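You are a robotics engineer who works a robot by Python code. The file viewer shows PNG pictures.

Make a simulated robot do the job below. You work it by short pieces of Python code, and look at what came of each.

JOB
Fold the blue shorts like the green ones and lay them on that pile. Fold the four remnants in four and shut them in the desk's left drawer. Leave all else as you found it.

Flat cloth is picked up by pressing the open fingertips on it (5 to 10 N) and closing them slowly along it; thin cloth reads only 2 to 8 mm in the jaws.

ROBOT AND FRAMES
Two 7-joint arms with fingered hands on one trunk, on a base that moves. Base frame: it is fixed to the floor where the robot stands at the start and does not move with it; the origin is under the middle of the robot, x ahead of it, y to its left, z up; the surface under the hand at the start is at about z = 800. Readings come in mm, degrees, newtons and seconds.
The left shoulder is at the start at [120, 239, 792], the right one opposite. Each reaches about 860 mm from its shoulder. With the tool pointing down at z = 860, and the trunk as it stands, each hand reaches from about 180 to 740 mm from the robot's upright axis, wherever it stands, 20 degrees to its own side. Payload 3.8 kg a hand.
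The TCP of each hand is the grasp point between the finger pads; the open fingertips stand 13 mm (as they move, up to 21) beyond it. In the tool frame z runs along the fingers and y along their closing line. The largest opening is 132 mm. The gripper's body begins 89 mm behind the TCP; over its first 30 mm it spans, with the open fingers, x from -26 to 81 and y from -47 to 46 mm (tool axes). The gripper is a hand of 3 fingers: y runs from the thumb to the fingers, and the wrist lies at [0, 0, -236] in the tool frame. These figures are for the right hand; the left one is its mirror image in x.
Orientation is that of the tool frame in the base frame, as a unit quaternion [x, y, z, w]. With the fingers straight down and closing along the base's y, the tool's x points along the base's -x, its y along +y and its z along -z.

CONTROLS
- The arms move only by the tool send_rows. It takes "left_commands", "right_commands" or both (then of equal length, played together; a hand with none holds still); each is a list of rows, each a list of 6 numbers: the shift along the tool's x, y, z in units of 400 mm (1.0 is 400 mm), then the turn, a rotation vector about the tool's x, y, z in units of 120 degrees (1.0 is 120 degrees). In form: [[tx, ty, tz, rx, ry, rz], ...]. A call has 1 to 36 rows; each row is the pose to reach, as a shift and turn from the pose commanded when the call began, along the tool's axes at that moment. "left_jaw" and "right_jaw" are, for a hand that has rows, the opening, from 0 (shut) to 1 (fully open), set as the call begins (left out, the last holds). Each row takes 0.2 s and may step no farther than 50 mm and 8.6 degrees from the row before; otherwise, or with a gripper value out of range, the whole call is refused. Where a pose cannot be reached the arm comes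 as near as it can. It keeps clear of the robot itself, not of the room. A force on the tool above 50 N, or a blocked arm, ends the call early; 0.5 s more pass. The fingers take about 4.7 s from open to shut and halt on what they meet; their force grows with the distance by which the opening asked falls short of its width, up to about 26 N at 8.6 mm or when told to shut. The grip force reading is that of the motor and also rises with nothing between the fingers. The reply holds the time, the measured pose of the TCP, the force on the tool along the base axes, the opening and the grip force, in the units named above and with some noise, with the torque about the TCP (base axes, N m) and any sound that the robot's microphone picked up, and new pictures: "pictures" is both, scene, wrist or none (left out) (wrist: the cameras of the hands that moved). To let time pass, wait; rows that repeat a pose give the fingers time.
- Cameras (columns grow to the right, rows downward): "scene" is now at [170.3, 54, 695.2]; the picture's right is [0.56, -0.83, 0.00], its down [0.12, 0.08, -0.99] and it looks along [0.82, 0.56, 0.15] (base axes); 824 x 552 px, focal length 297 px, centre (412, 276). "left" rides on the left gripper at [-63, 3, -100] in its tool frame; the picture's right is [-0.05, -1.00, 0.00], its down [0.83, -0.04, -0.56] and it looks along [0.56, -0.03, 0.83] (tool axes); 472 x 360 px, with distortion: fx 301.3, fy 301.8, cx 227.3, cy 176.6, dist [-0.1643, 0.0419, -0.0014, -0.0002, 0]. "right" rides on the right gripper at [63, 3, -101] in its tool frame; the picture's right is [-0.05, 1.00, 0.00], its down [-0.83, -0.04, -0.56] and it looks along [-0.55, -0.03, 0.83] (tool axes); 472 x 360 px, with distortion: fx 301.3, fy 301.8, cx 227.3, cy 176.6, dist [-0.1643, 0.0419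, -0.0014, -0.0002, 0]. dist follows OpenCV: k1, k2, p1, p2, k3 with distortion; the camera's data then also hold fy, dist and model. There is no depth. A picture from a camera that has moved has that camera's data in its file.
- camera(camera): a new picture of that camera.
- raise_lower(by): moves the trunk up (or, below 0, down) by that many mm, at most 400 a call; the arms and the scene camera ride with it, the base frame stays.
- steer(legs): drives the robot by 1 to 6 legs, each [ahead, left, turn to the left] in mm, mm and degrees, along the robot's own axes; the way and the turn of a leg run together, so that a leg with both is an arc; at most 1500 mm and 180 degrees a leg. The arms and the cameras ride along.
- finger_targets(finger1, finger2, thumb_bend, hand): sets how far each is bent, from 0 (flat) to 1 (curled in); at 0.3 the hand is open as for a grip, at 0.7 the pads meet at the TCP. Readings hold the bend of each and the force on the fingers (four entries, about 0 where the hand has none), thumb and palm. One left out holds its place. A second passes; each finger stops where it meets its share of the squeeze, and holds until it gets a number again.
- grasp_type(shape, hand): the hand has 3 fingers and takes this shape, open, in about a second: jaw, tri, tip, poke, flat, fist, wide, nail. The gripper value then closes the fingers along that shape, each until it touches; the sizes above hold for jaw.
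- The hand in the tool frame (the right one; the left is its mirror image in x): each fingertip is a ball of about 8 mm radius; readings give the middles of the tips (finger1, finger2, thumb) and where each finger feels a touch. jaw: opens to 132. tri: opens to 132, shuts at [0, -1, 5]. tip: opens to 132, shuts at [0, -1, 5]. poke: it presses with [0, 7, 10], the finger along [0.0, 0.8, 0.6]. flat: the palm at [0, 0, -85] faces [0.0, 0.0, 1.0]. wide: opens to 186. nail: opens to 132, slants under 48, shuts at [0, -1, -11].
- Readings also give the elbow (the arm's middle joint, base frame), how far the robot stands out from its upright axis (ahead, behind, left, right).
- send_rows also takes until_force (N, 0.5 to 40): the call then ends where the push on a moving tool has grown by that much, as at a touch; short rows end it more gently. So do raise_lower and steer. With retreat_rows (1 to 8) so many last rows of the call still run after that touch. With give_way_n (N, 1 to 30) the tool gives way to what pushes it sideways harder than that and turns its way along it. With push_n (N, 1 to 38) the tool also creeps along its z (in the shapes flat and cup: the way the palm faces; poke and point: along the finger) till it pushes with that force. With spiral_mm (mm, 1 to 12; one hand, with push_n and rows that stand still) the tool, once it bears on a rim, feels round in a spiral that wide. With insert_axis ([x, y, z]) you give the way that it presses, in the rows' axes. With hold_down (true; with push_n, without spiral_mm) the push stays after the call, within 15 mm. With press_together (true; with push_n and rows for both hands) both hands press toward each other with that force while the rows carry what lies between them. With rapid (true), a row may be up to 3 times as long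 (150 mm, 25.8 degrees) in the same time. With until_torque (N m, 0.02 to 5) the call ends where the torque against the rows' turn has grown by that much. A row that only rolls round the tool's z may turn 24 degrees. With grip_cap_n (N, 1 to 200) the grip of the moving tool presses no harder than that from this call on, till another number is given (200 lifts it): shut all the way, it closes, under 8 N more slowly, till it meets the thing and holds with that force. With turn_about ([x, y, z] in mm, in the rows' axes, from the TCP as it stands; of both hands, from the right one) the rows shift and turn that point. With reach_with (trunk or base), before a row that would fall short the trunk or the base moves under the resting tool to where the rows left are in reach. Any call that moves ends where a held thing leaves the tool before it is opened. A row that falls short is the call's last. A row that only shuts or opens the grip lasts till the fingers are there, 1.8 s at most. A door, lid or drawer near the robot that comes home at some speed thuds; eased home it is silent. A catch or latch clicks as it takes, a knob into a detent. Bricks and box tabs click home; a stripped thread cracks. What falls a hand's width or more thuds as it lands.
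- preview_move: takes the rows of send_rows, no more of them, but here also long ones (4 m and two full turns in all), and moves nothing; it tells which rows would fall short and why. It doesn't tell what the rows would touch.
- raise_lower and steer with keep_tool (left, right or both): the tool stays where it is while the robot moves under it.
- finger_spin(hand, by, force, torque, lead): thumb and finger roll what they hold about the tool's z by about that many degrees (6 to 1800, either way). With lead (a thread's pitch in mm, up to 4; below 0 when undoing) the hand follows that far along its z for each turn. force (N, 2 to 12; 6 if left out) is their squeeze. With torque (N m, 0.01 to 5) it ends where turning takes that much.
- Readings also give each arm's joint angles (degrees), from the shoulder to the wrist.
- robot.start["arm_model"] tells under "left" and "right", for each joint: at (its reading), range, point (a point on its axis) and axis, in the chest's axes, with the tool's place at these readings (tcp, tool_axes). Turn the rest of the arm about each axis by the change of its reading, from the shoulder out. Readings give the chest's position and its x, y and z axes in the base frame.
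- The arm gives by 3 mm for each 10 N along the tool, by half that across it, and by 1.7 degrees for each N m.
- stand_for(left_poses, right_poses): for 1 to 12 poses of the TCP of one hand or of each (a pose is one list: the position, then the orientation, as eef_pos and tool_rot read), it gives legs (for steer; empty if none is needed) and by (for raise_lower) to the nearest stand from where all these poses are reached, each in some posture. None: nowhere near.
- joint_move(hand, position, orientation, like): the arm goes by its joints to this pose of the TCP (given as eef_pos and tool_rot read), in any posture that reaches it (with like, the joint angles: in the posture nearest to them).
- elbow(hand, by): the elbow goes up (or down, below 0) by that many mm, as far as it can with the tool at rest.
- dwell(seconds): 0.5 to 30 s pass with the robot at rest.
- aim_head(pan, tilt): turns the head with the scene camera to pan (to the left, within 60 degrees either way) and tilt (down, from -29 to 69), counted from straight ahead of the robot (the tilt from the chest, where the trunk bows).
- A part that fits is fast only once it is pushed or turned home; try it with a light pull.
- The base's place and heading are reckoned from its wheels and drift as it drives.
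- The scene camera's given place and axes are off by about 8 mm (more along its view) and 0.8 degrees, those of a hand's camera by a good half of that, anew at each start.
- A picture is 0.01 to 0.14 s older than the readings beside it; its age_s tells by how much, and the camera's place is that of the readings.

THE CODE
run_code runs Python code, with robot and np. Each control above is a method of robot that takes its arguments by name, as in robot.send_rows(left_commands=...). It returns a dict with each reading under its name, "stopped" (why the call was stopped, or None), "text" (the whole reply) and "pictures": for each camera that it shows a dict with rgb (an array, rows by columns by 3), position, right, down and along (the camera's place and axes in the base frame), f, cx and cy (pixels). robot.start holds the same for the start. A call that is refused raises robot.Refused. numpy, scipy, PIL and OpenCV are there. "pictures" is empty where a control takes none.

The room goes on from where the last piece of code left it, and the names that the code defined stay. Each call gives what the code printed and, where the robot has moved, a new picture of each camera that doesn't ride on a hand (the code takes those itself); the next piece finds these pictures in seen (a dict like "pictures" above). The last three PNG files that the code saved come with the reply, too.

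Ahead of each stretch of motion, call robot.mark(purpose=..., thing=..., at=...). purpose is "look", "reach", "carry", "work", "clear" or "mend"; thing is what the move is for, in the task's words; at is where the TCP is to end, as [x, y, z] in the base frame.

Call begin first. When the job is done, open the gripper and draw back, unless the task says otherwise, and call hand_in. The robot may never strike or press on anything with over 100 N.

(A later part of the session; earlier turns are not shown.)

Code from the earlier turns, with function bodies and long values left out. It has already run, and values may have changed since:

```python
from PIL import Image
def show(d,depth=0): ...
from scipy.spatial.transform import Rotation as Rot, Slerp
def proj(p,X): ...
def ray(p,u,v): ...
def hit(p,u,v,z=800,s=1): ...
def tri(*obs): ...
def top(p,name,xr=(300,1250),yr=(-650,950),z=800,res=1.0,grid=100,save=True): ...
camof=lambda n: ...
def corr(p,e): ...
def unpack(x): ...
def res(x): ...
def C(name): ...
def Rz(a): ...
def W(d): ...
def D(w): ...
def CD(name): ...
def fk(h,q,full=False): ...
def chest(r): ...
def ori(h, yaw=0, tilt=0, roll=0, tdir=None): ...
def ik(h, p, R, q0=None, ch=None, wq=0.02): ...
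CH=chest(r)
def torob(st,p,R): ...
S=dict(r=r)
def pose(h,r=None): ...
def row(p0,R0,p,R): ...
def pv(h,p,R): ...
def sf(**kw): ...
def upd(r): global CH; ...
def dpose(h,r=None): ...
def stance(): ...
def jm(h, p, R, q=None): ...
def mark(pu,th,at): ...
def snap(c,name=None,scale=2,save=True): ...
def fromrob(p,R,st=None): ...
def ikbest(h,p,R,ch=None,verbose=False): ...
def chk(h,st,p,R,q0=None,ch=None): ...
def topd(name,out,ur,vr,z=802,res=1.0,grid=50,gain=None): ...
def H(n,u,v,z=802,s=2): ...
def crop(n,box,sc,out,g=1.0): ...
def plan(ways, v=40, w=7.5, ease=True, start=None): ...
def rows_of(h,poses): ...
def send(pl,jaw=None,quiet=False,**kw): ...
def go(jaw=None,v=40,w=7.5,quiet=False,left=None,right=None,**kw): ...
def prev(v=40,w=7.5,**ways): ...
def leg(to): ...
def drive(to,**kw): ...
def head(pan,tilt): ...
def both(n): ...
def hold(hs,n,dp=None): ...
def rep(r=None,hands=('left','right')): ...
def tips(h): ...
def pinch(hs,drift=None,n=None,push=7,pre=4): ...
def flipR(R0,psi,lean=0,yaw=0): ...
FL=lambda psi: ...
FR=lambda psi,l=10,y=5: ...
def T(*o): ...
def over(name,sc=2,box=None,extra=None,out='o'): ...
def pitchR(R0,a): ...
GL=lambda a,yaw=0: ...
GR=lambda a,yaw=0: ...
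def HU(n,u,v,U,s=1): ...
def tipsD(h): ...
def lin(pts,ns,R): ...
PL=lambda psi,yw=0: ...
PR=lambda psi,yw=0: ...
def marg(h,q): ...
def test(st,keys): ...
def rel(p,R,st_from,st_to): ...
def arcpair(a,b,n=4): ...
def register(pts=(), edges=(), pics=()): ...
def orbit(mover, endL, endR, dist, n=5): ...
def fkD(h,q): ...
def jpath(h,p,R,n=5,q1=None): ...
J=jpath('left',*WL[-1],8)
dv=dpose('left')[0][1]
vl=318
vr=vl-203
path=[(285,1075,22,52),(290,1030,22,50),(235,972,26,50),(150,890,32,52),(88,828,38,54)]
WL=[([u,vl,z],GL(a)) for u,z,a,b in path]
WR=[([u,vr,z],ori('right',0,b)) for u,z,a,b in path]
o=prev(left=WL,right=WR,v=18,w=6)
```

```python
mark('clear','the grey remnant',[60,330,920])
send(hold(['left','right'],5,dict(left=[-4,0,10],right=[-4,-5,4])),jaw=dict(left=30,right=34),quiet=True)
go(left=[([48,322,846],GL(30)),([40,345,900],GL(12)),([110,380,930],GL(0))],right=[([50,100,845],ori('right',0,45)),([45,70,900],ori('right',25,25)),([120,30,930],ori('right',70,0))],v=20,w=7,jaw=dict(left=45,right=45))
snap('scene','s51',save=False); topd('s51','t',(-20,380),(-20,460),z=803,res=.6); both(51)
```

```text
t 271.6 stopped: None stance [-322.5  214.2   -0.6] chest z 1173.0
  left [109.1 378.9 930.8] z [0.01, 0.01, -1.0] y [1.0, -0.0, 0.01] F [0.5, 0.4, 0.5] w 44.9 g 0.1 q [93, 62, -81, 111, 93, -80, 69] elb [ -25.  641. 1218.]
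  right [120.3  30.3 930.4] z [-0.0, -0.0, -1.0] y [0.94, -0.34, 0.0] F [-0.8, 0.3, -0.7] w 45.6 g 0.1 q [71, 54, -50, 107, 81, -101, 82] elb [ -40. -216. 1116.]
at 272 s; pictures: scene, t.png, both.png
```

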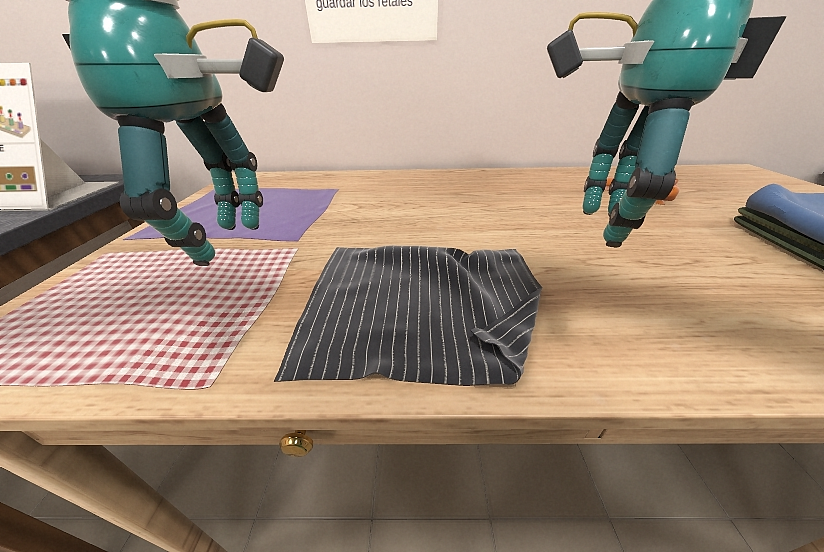

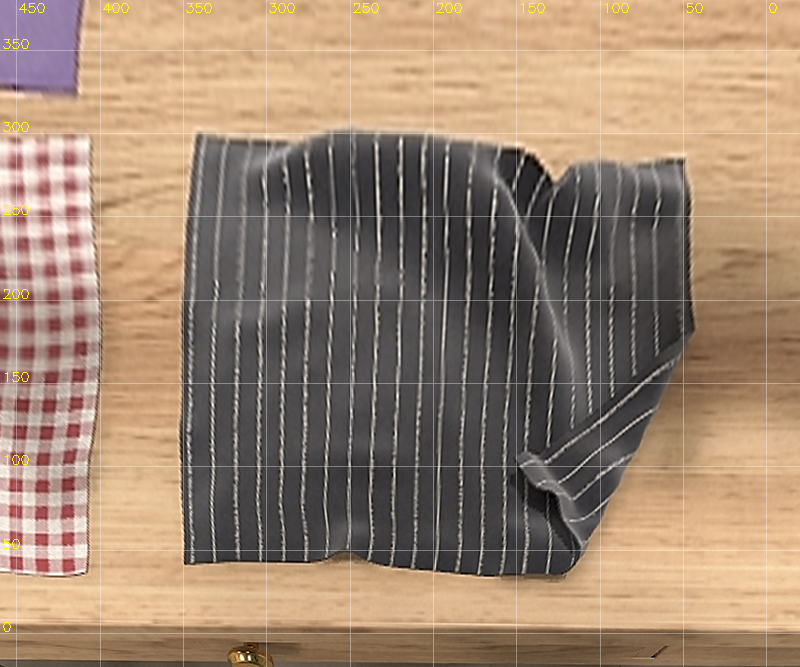

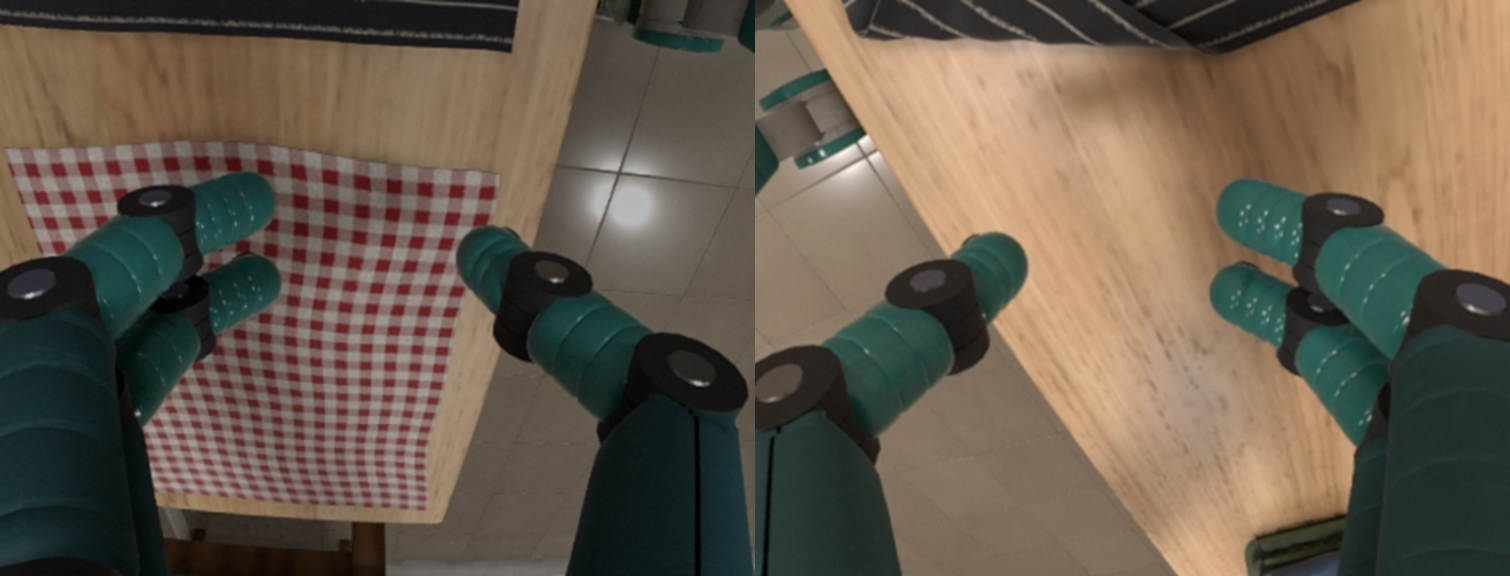

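```python
RB=ori('right',64)
mark('work','the grey remnant',[50,22,817])
go(left=[([165,330,860],GL(0)),([170,324,816],GL(0))],right=[([125,165,880],RB),([128,186,822],RB)],v=24,quiet=True,jaw=dict(left=42,right=30))
send(hold(['left'],4),push_n=6)
go(right=[([122,174,817],RB),([85,98,816],RB),([48,18,816],RB)],v=13)
go(right=[([90,10,860],RB),([160,20,915],GR(0))],v=25,quiet=True,jaw=dict(right=42))
snap('scene','s52',save=False); topd('s52','t',(-20,380),(-20,460),z=803,res=.6);
```

```text
t 275.3 stopped: None stance [-322.5  214.2   -0.6] chest z 1172.8
  left [171.3 326.9 814. ] z [0.0, -0.0, -1.0] y [1.0, 0.02, 0.0] F [2.7, 5.3, 8.2] w 42.5 g 0.0 q [86, 43, -86, 86, 85, -72, 63] elb [  15.  565. 1143.]
t 279.0 stopped: None stance [-322.5  214.2   -0.6] chest z 1172.5
  right [ 48.2  17.8 820.8] z [-0.02, -0.02, -1.0] y [0.9, -0.44, -0.01] F [-0.8, -0.2, -0.5] w 30.6 g 0.1 q [61, 58, -61, 118, 71, -89, 95] elb [ -77. -245. 1080.]
at 281 s; pictures: scene, t.png
```

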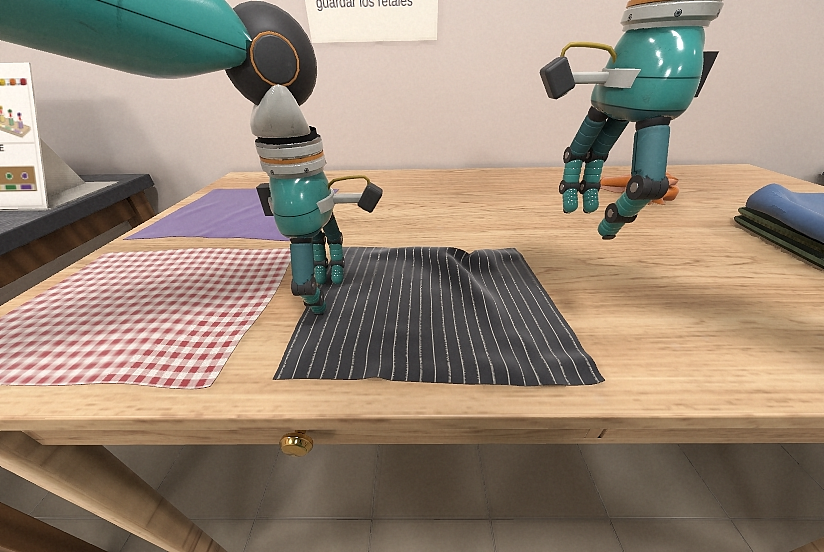

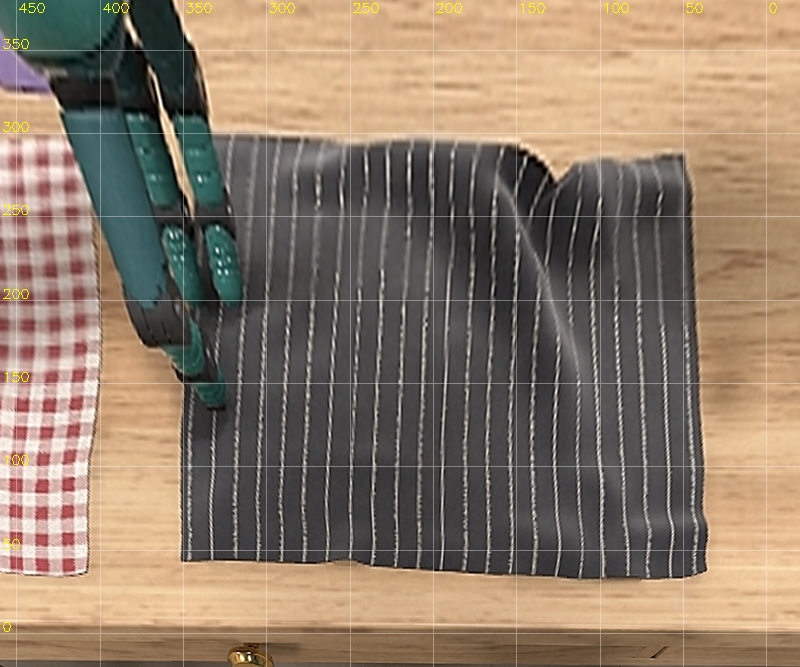

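```python
mark('reach','the grey remnant',[161,66,814])
go(right=[([161,62,850],GR(0,-2)),([161,66,815],GR(0,-2))],v=20,quiet=True)
pinch(['left','right'],push=6,pre=3)
both(53)
```

```text
pressed [(np.float64(814.2), [1.1, 1.2, 7.2]), (np.float64(812.2), [-1.0, -1.3, 8.0])]
t 289.0 stopped: None stance [-322.4  214.2   -0.6] chest z 1172.6
  left [170.6 323.8 814.2] z [-0.0, -0.0, -1.0] y [1.0, 0.01, -0.0] F [-0.4, 0.9, 7.8] w 0.0 g 25.3 q [86, 43, -86, 86, 85, -72, 63] elb [  15.  563. 1142.]
  right [161.4  66.7 812.6] z [0.0, -0.0, -1.0] y [1.0, -0.03, 0.0] F [-1.0, -0.4, 4.2] w 0.0 g 26.1 q [70, 44, -64, 90, 72, -86, 59] elb [ -21. -168. 1077.]
[('gap 10.1', [0.72, 0.71, 0.7]), ('gap 13.1', [0.71, 0.71, 0.7])]
at 289 s; pictures: scene, both.png
```

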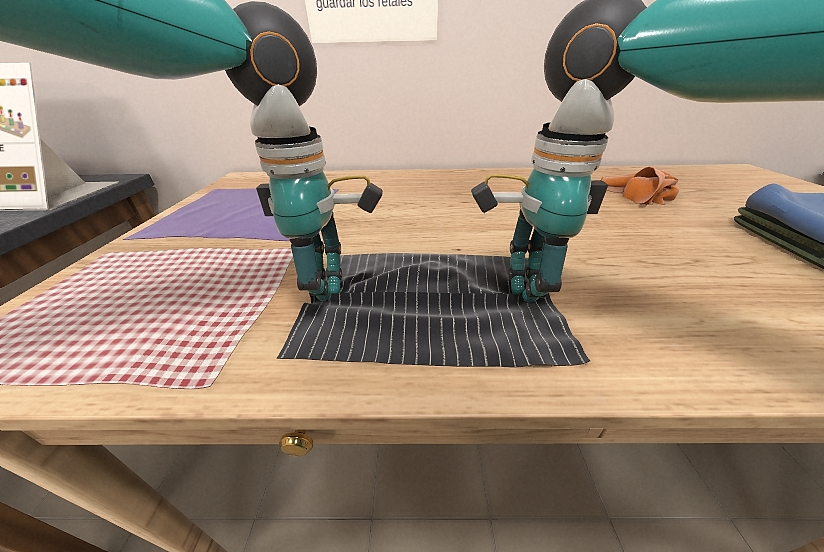

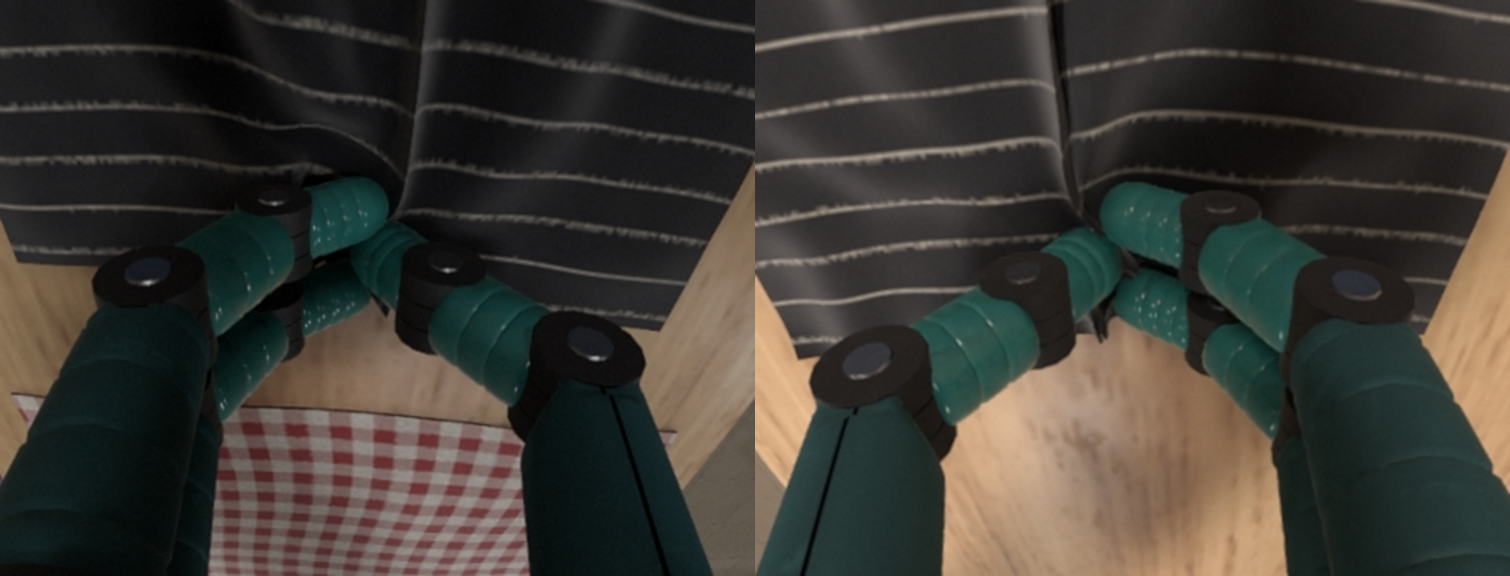

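```python
mark('work','the grey remnant',[166,324,950])
go(left=[([170,324,850],GL(0)),([166,325,952],GL(0))],right=[([162,66,850],GR(0)),([166,66,950],GR(0))],v=18); print(tips('left'),tips('right')); both(54)
```

```text
t 291.4 stopped: None stance [-322.5  214.2   -0.6] chest z 1173.0
  left [166.  324.9 950.1] z [-0.0, 0.01, -1.0] y [1.0, -0.0, -0.0] F [0.0, -0.2, 0.1] w 0.0 g 26.3 q [97, 49, -79, 93, 95, -84, 64] elb [  11.  578. 1214.]
  right [165.4  65.1 946.3] z [-0.0, 0.0, -1.0] y [1.0, -0.0, -0.0] F [-0.4, 0.9, -0.7] w 0.0 g 25.6 q [80, 48, -56, 94, 83, -99, 60] elb [  -9. -174. 1140.]
('gap 9.2', [0.72, 0.71, 0.7]) ('gap 13.1', [0.71, 0.71, 0.7])
at 292 s; pictures: scene, both.png
```

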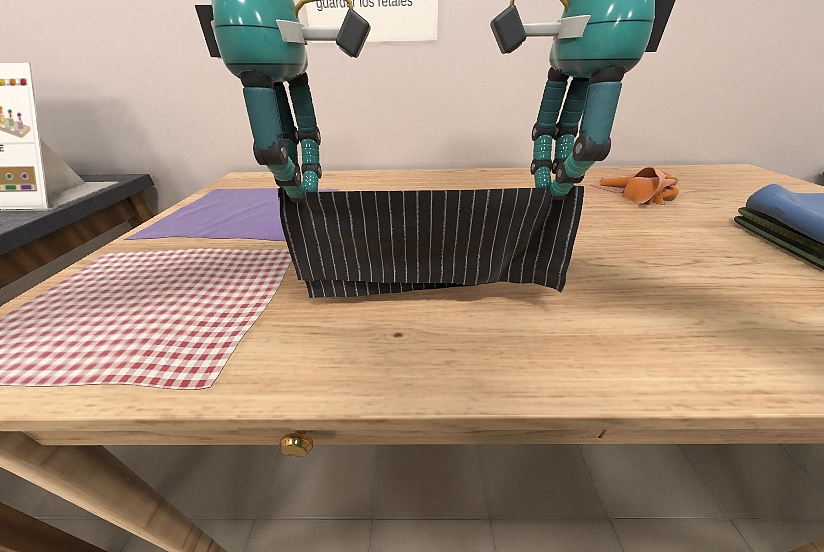

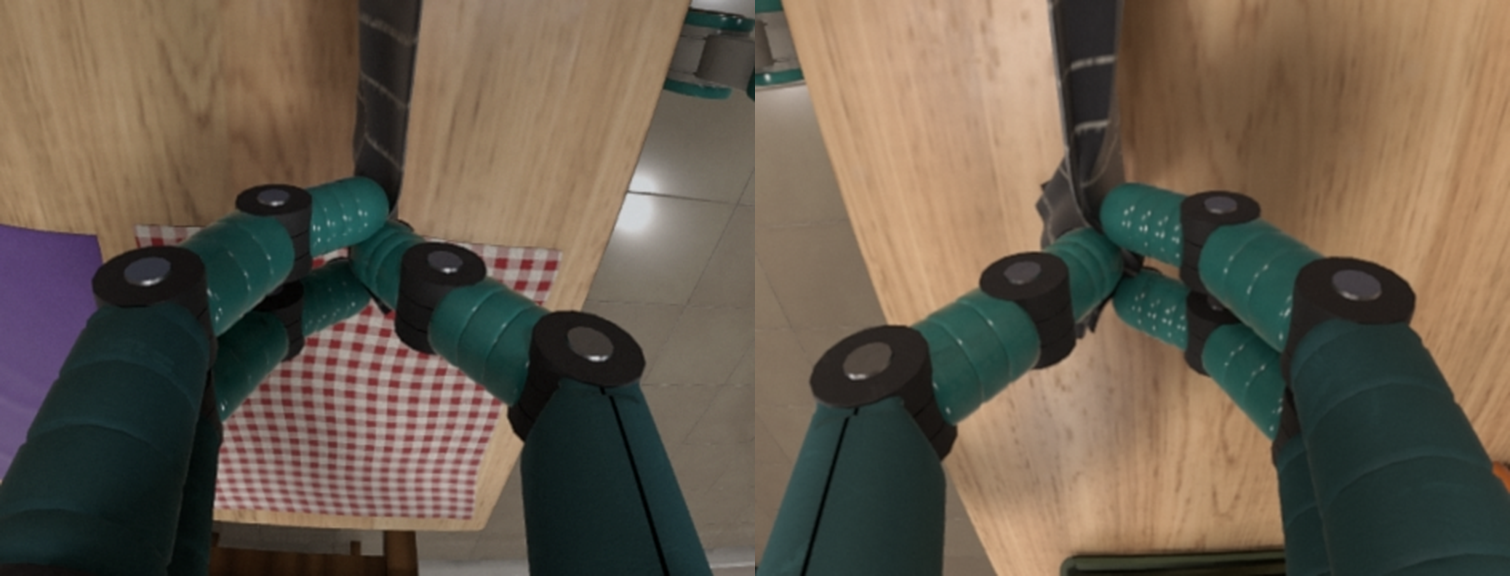

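```python
print('after pinch L: far',H('l53',14,262,803,1.6),'near',H('l53',659,330,803,1.6))
print('after pinch R: far',H('r53',1421-755,336,803,1.6),'near',H('r53',799-755,358,803,1.6))
print('red corners by left cam',H('l53',12,393,802,1.6),H('l53',676,432,802,1.6), H('l51',7,149,802,1.6),H('l51',499,174,802,1.6),'grey NL',H('l51',512,51,803,1.6))
print('red by scene',H('s52',298,249,802,1),H('s52',211,388,802,1),'grey NL',H('s52',274,379,803,1))
snap('scene','s54',save=False); crop('s54',(260,170,600,320),4,'c',1.6)
for uv in[(298,280),(308,297),(562,292),(560,287)]: print(uv,[HU('s54',*uv,U) for U in(155,165,175)])
```

```text
after pinch L: far [278.4 340.5 803. ] near [ 71.5 354.7 803. ]
after pinch R: far [256.  29. 803.] near [ 55.   37.9 803. ]
red corners by left cam [304.3 402.2 802. ] [ 37.4 408.8 802. ] [303.1 400.7 802. ] [ 39.9 406.1 802. ] grey NL [ 44.9 345.6 803. ]
red by scene [295.6 405.2 802. ] [ 35.4 406.5 802. ] grey NL [ 43.7 349.8 803. ]
(298, 280) [array([155. , 352.4, 840.5]), array([165. , 357.2, 833.3]), array([175. , 362. , 826.1])]
(308, 297) [array([155. , 346.2, 814.2]), array([165. , 350.8, 806.1]), array([175. , 355.4, 798. ])]
(562, 292) [array([155. ,  31.4, 816.1]), array([165. ,  25. , 808.1]), array([175. ,  18.7, 800. ])]
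(560, 287) [array([155.,  36., 824.]), array([165. ,  29.8, 816.2]), array([175. ,  23.6, 808.4])]
at 293 s; pictures: c.png
```

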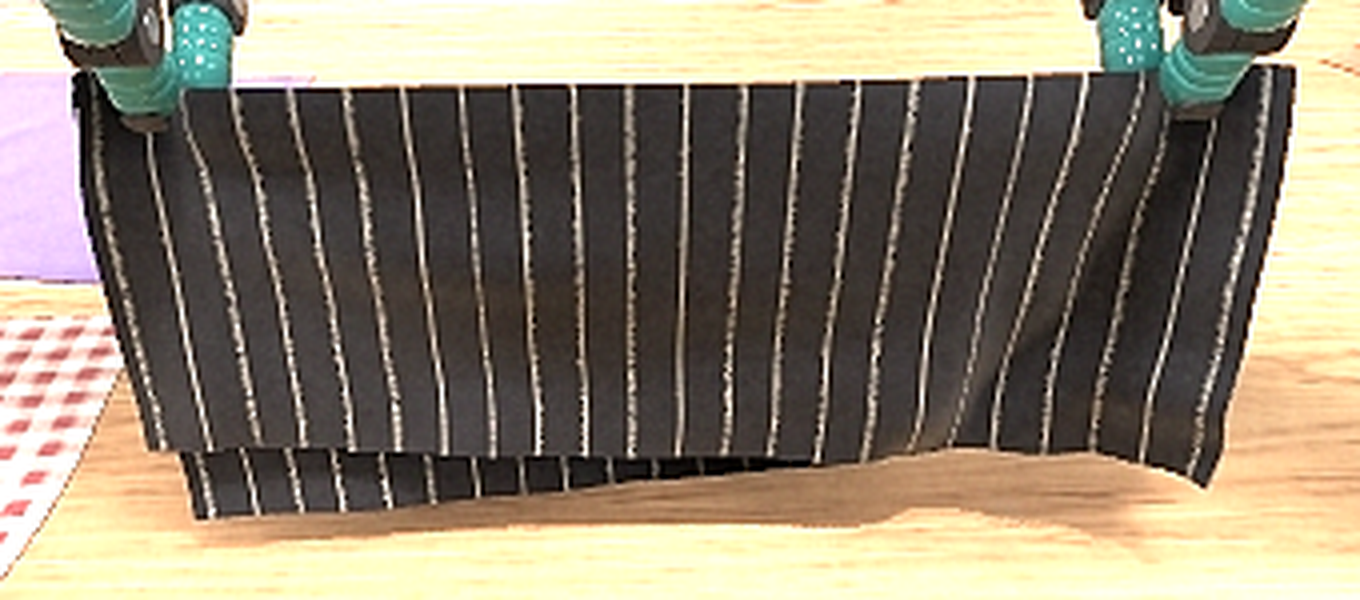

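```python
path=[(156,930,6),(108,878,20),(46,824,36)]
go(left=[([u,325,z],GL(a)) for u,z,a in path],right=[([u,66,z-2],GR(a)) for u,z,a in path],v=16,w=5)
mark('clear','the grey remnant',[10,325,890])
send(hold(['left','right'],4,dict(left=[-3,0,6],right=[-3,0,6])),jaw=dict(left=20,right=20),quiet=True)
go(left=[([15,325,836],GL(30)),([10,335,900],GL(15))],right=[([15,66,836],GR(30)),([10,50,900],GR(15))],v=18,w=6)
snap('scene','s55',save=False); topd('s55','t',(-20,260),(-20,460),z=803,res=.6);
```

```text
t 296.0 stopped: None stance [-322.5  214.2   -0.6] chest z 1172.9
  left [ 45.5 324.2 823.8] z [0.59, -0.0, -0.81] y [0.81, 0.0, 0.59] F [-0.1, -0.6, 0.5] w 0.0 g 26.0 q [79, 46, -99, 136, 24, -91, 118] elb [  -5.  594. 1108.]
  right [ 46.2  66.  822.4] z [0.59, 0.0, -0.81] y [0.81, 0.0, 0.59] F [-0.5, -0.2, -0.6] w 0.0 g 25.7 q [54, 53, -76, 139, 16, -92, 94] elb [ -91. -233. 1034.]
t 299.0 stopped: None stance [-322.4  214.2   -0.6] chest z 1172.9
  left [ 10.1 334.9 900.4] z [0.26, 0.0, -0.97] y [0.97, 0.0, 0.26] F [0.2, 0.3, 0.2] w 20.1 g 0.0 q [90, 57, -84, 140, 66, -83, 106] elb [ -13.  626. 1189.]
  right [ 10.2  50.4 900.6] z [0.26, -0.0, -0.96] y [0.96, -0.01, 0.26] F [-1.0, -0.4, -0.5] w 20.7 g 0.1 q [65, 60, -58, 142, 62, -97, 91] elb [ -71. -247. 1103.]
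at 299 s; pictures: scene, t.png
```

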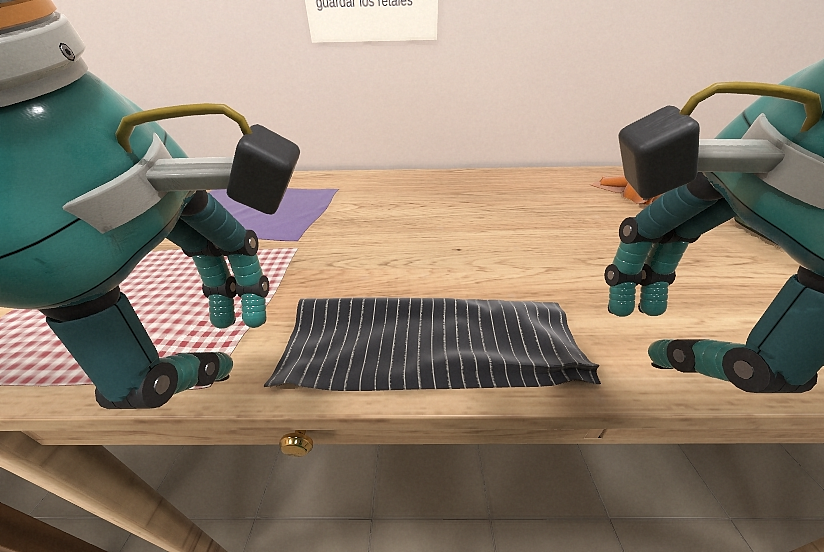

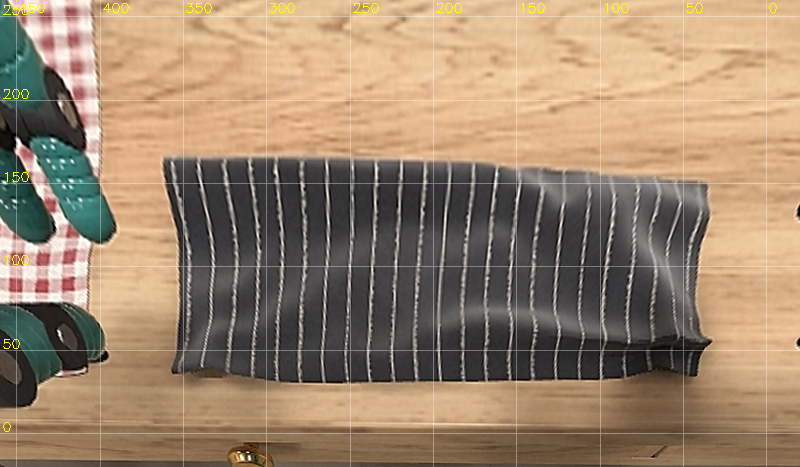

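```python
mark('reach','the orange remnant',[450,-290,940])
ST=(-235,-140,16)
a=rel([455,-300,955],ori('right',35,18),ST,stance())
go(left=[([90,400,950],GL(5))],right=[([150,20,945],GR(10,-20)),a],v=35,jaw=dict(right=70),quiet=True)
drive(ST); head(-25,28)
snap('scene','s56',save=False); snap('right','r56',scale=2.3); crop('s56',(380,170,580,290),5,'c');
```

```text
Traceback (most recent call last):
  File "code96", line 5, in <module>
    go(left=[([90,400,950],GL(5))],right=[([150,20,945],GR(10,-20)),a],v=35,jaw=dict(right=70),quiet=True)
    ~~^^^^^^^^^^^^^^^^^^^^^^^^^^^^^^^^^^^^^^^^^^^^^^^^^^^^^^^^^^^^^^^^^^^^^^^^^^^^^^^^^^^^^^^^^^^^^^^^^^^^
  File "code16", line 36, in go
    return send(plan(ways,v,w),jaw,quiet,**kw)
                ~~~~^^^^^^^^^^
  File "code16", line 12, in plan
    fs={h:(PchipInterpolator(t,np.array([a for a,b in L])),Slerp(t,Rot.concatenate([b for a,b in L]))) for h,L in Wp.items()}
           ~~~~~~~~~~~~~~~~~^^^^^^^^^^^^^^^^^^^^^^^^^^^^^^
ValueError: The length of `y` along `axis`=0 doesn't match the length of `x`
at 299 s; pictures: none, as the robot has not moved
```

```python
go(left=[([50,365,925],GL(10)),([90,400,950],GL(5))],right=[([150,20,945],GR(10,-20)),a],v=35,jaw=dict(right=70),quiet=True)
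drive(ST); head(-25,28)
snap('scene','s56',save=False); snap('right','r56',scale=2.3); crop('s56',(330,170,530,290),5,'c');
```

```text
t 306.3 stopped: None stance [-236.6 -142.5   15.9] chest z 1172.7
  left [111.3 153.2 949.5] z [0.09, 0.02, -1.0] y [0.96, 0.28, 0.09] F [-0.1, 0.2, 0.2] w 20.1 g 0.0 q [92, 69, -78, 121, 89, -80, 73] elb [-101.  374. 1227.]
  right [ 456.7 -303.9  953.7] z [0.25, 0.17, -0.95] y [0.57, -0.82, 0.0] F [-0.1, -0.8, -0.9] w 69.0 g 0.1 q [70, 61, -42, 73, 76, -82, 94] elb [ 149. -505. 1133.]
at 308 s; pictures: scene, r56.png, c.png
```

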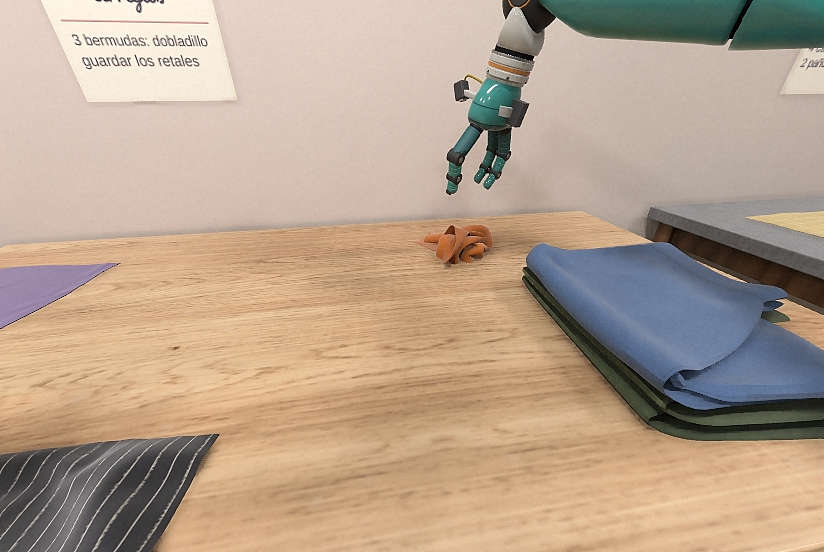

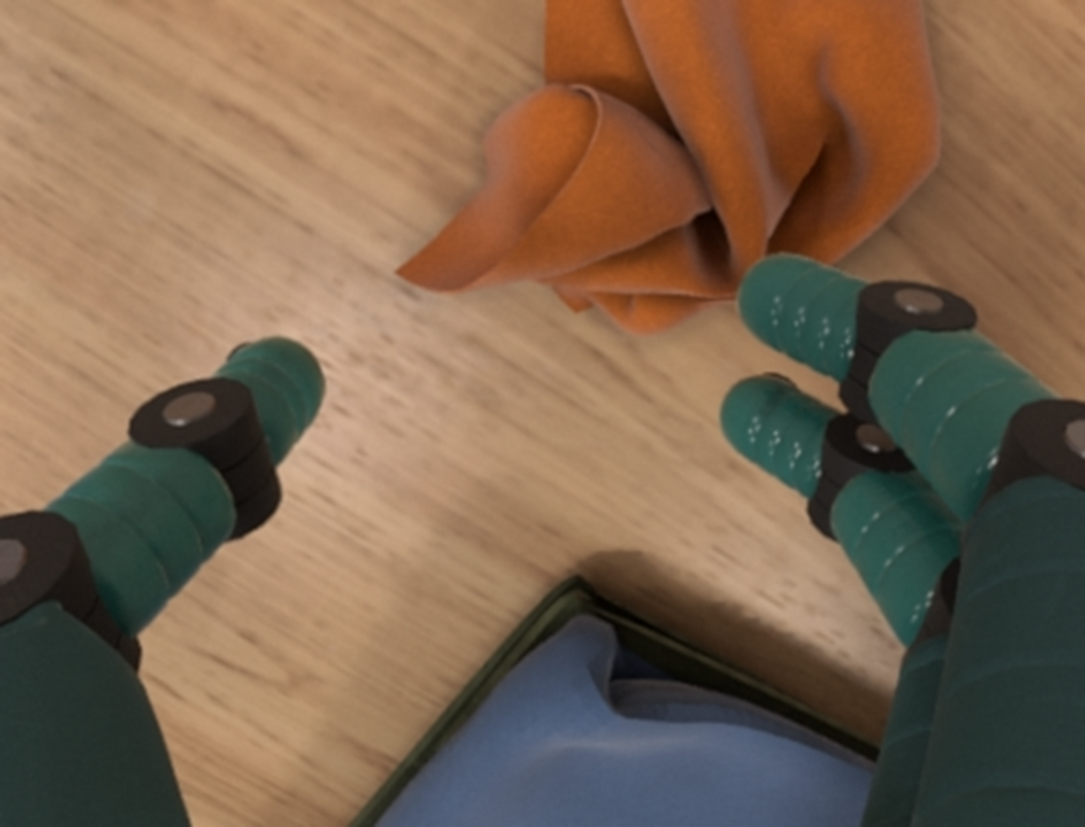

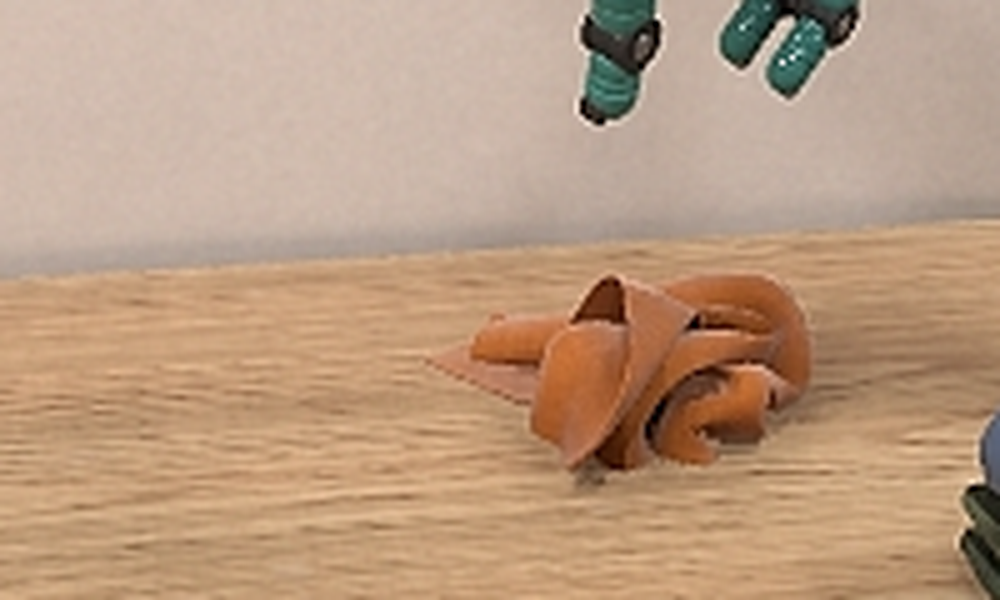

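```python
sc=lambda a,b:('s56',330+(a+.5)/5-.5,170+(b+.5)/5-.5,1)
print('corner',T(sc(572,468),('r56',396,272,2.3)))
print('A1',T(sc(612,422),('r56',460,290,2.3))); print('A2',T(sc(630,355),('r56',535,222,2.3))); print('Atop',T(sc(622,280),('r56',597,100,2.3)))
print('B1',T(sc(556,442),('r56',440,236,2.3))); print('B2',T(sc(531,424),('r56',487,180,2.3)))
print('pile corner',H('r56',579,577,808,2.3)); over('s56',1.5 and 2,(0,180,824,552))
```

```text
corner (array([ 439.8, -258.9,  815.1]), array([0.5, 0.5]))
A1 (array([ 449.3, -279.5,  827.9]), array([3.6, 3.6]))
A2 (array([ 481.7, -292. ,  841.5]), array([0.6, 0.6]))
Atop (array([ 518.8, -293.1,  860.3]), array([4.5, 4.5]))
B1 (array([ 460.5, -262.1,  815.7]), array([4.7, 4.7]))
B2 (array([ 487. , -262.2,  811.2]), array([8.5, 8.5]))
pile corner [ 368.5 -386.2  808. ]
at 308 s; pictures: o.png
```

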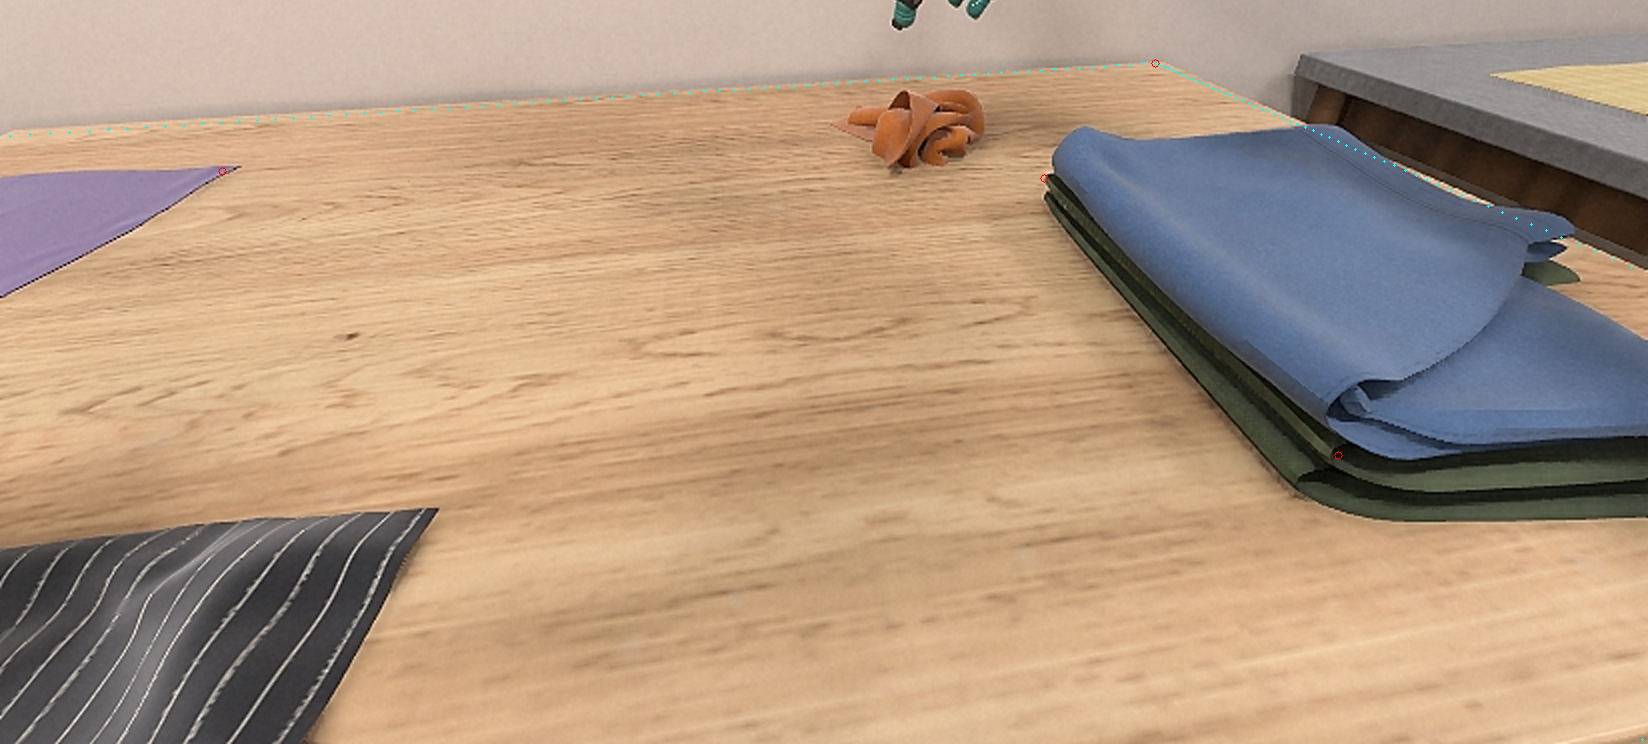

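```python
RB=ori('right',-8,15,12)
mark('reach','the orange remnant',[454,-272,825])
go(right=[([425,-275,880],ori('right',5,16,8)),([416,-266,832],RB),([424,-267,826],RB)],v=20,jaw=dict(right=36),quiet=True)
go(right=[([454,-272,825],RB)],v=10); print(tipsD('right'))
snap('scene','s57',save=False); snap('right','r57',save=False)
a=crop('s57',(390,180,530,290),5,None); b=crop('r57',(100,20,380,240),2.5,None)
Image.fromarray(np.hstack([np.array(a),np.array(b)])).save('c.png')
```

```text
t 311.2 stopped: None stance [-236.6 -142.5   15.9] chest z 1172.6
  right [ 453.6 -272.   825.7] z [0.28, 0.17, -0.95] y [-0.13, -0.97, -0.21] F [-0.5, -0.8, -0.4] w 36.4 g 0.1 q [60, 50, -42, 70, 64, -71, 140] elb [ 141. -480. 1061.]
[[ 463.1 -298.9  817.4]
 [ 440.1 -294.1  813. ]
 [ 458.1 -245.   827.2]]
at 311 s; pictures: scene, c.png
```

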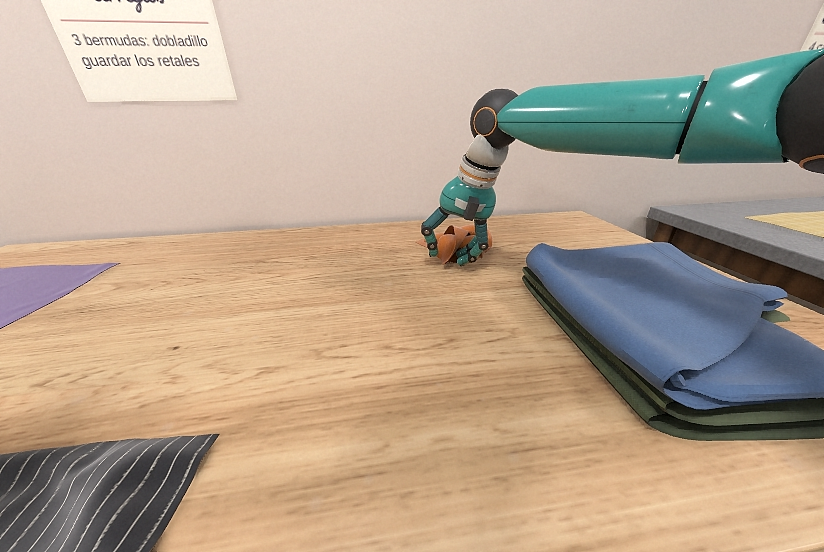

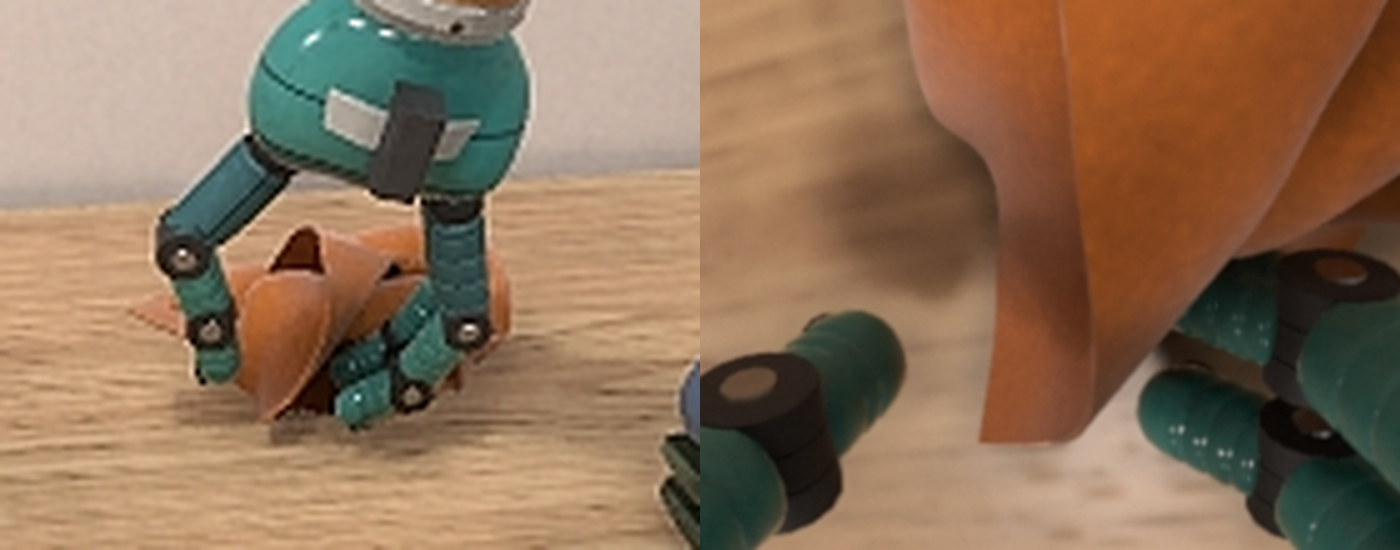

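```python
send(hold(['right'],9),jaw=dict(right=0)); print(tips('right'))
snap('right','r58',scale=1.2)
mark('carry','the orange remnant',[290,-170,1230])
WR=[([460,-275,900],RB),([440,-260,1080],ori('right',10,25,5)),([370,-200,1220],ori('right',30,35,0)),([290,-130,1230],ori('right',45,35,0))]
o=prev(right=WR,v=30,w=6)
if 'every row' in o['text']:
    go(right=WR,v=30,w=6); print(tips('right')); head(-14,5); snap('scene','s58',save=False); crop('s58',(280,60,560,440),2.4,'c')
```

```text
t 315.0 stopped: None stance [-236.6 -142.5   15.9] chest z 1172.6
  right [ 453.5 -272.1  825.8] z [0.28, 0.16, -0.94] y [-0.13, -0.97, -0.21] F [-0.7, -0.9, -0.6] w 0.0 g 26.4 q [60, 50, -42, 70, 64, -71, 140] elb [ 141. -480. 1061.]
('gap 7.7', [0.72, 0.71, 0.7])
19 rows: ['every row is in reach']
t 319.3 stopped: None stance [-236.6 -142.5   15.9] chest z 1172.5
  right [ 289.9 -128.4 1229.5] z [0.41, 0.4, -0.82] y [0.71, -0.71, 0.01] F [-0.5, -0.8, -1.2] w 0.0 g 25.9 q [94, 58, -32, 104, 84, -100, 126] elb [ 169. -455. 1236.]
('gap 5.5', [0.73, 0.71, 0.7])
at 321 s; pictures: scene, r58.png, c.png
```

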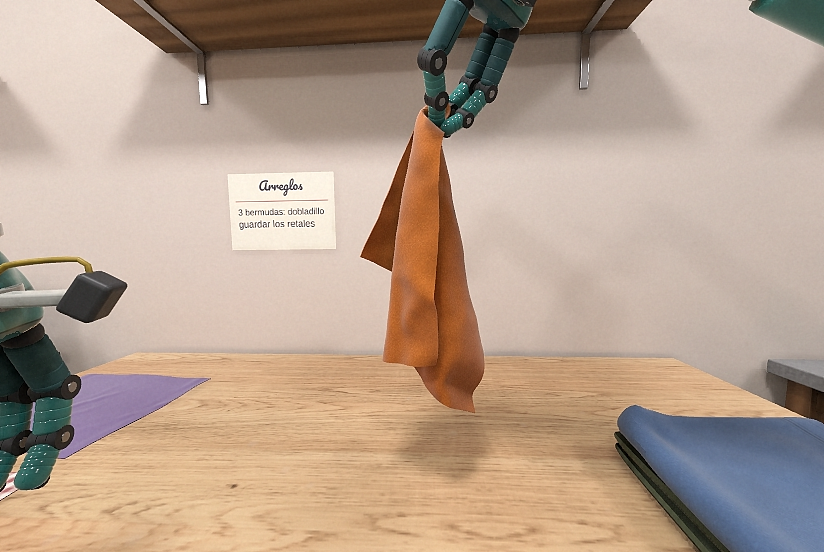

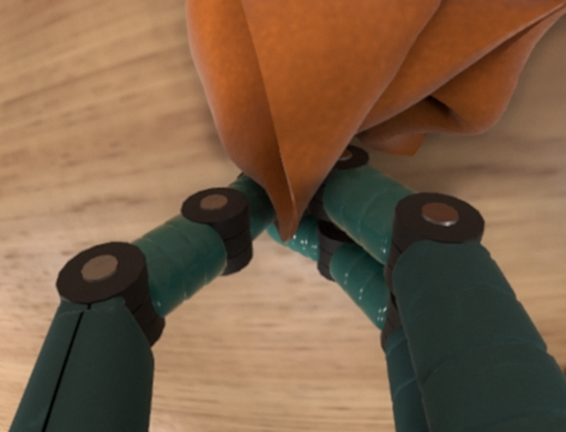

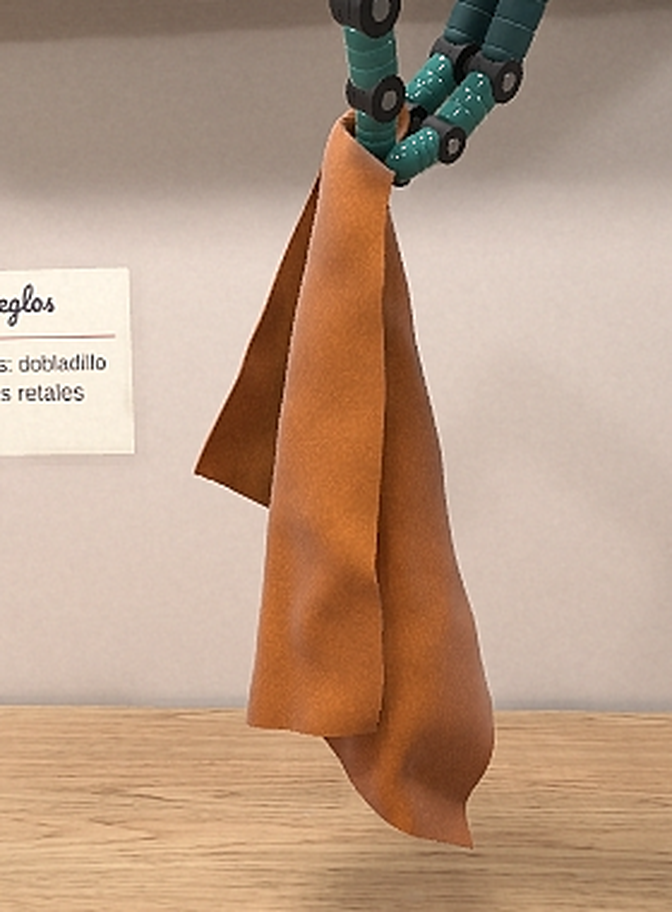

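```python
snap('right','r59',scale=2); print([HU('s58',361,257,U) for U in(280,320,360,400)])
for U in(280,320,360,400): print(proj(CD('r59'),HU('s58',361,257,U))*2)
```

```text
[array([ 280. ,  -37.9, 1084.8]), array([ 320. ,  -29.2, 1083.8]), array([ 360. ,  -20.4, 1082.9]), array([ 400. ,  -11.7, 1081.9])]
[294.3 238.9]
[340.9 161.4]
[387.1  87.2]
[432.   17.5]
at 323 s; pictures: r59.png
```

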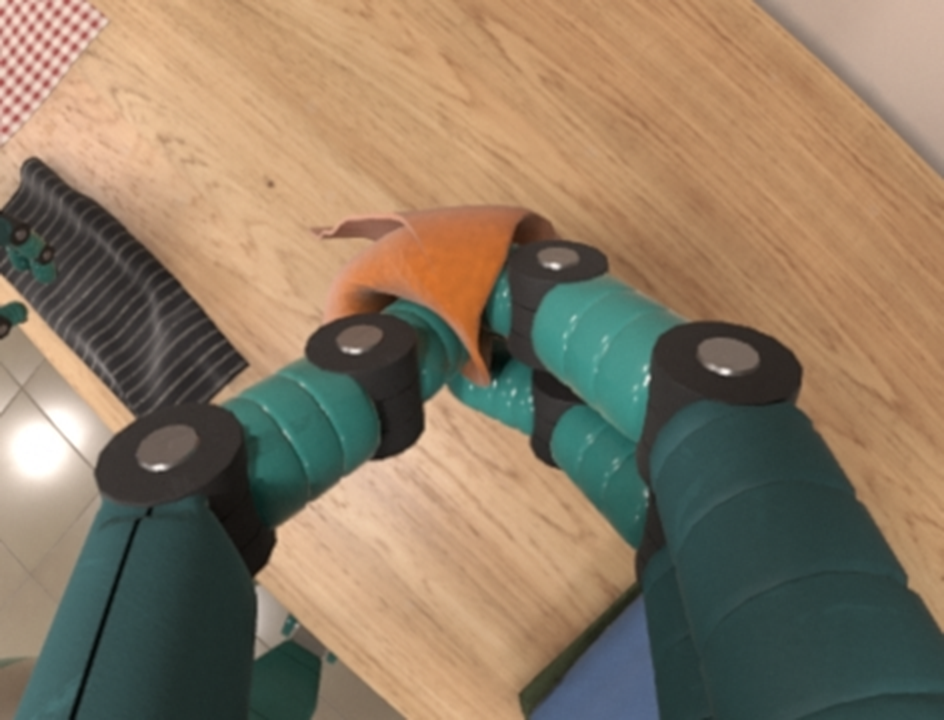

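```python
c2,e=T(('s58',361,257,1),('r59',312,231,2)); print(c2,e)
RA=ori('left',-42,80)
mark('reach','the orange remnant',[304,-54,1093])
pre=c2+[-30,28,12]
J=jpath('left',pre,RA,5,chk('left',stance(),pre,RA,[60,60,-60,110,60,-40,100])); print([a[0] for a in J])
WL=[(np.array(dpose('left')[0])+(pre+[-25,22,0]-dpose('left')[0])*(i+1)/5,J[i][1]) for i in range(5)]+[(pre,RA)]
o=prev(left=WL,v=28,w=7)
if 'every row' in o['text']:
    go(left=WL,v=28,w=7,jaw=dict(left=50)); both(60); snap('scene','s60',save=False); print(tipsD('left'))
```

```text
[ 287.5  -38.5 1083.9] [2.3 2.3]
left rob [ 511.3   -8.4 1095.9] err 0.0 [ 48.  40. -25. 120.  57. -43.  95.] elbow [243. 404. 988.] wrist [ 388.  189. 1137.]
[array([148. ,  82.6, 949. ]), array([178.7,  19.3, 967.6]), array([ 206.3,  -24. , 1003.9]), array([ 233. ,  -36. , 1050.4]), array([ 257.5,  -10.5, 1095.9])]
15 rows: ['every row is in reach']
t 327.4 stopped: None stance [-236.7 -142.5   15.9] chest z 1172.8
  left [ 257.3  -11.1 1096. ] z [0.73, -0.66, -0.18] y [0.67, 0.74, -0.0] F [-0.5, -0.2, 0.6] w 50.0 g 0.0 q [61, 57, -46, 121, 47, -25, 120] elb [-110.  365. 1084.]
[[ 284.5    8.6 1106.9]
 [ 281.8   11.3 1083. ]
 [ 238.   -38.8 1094.8]]
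at 328 s; pictures: scene, both.png
```

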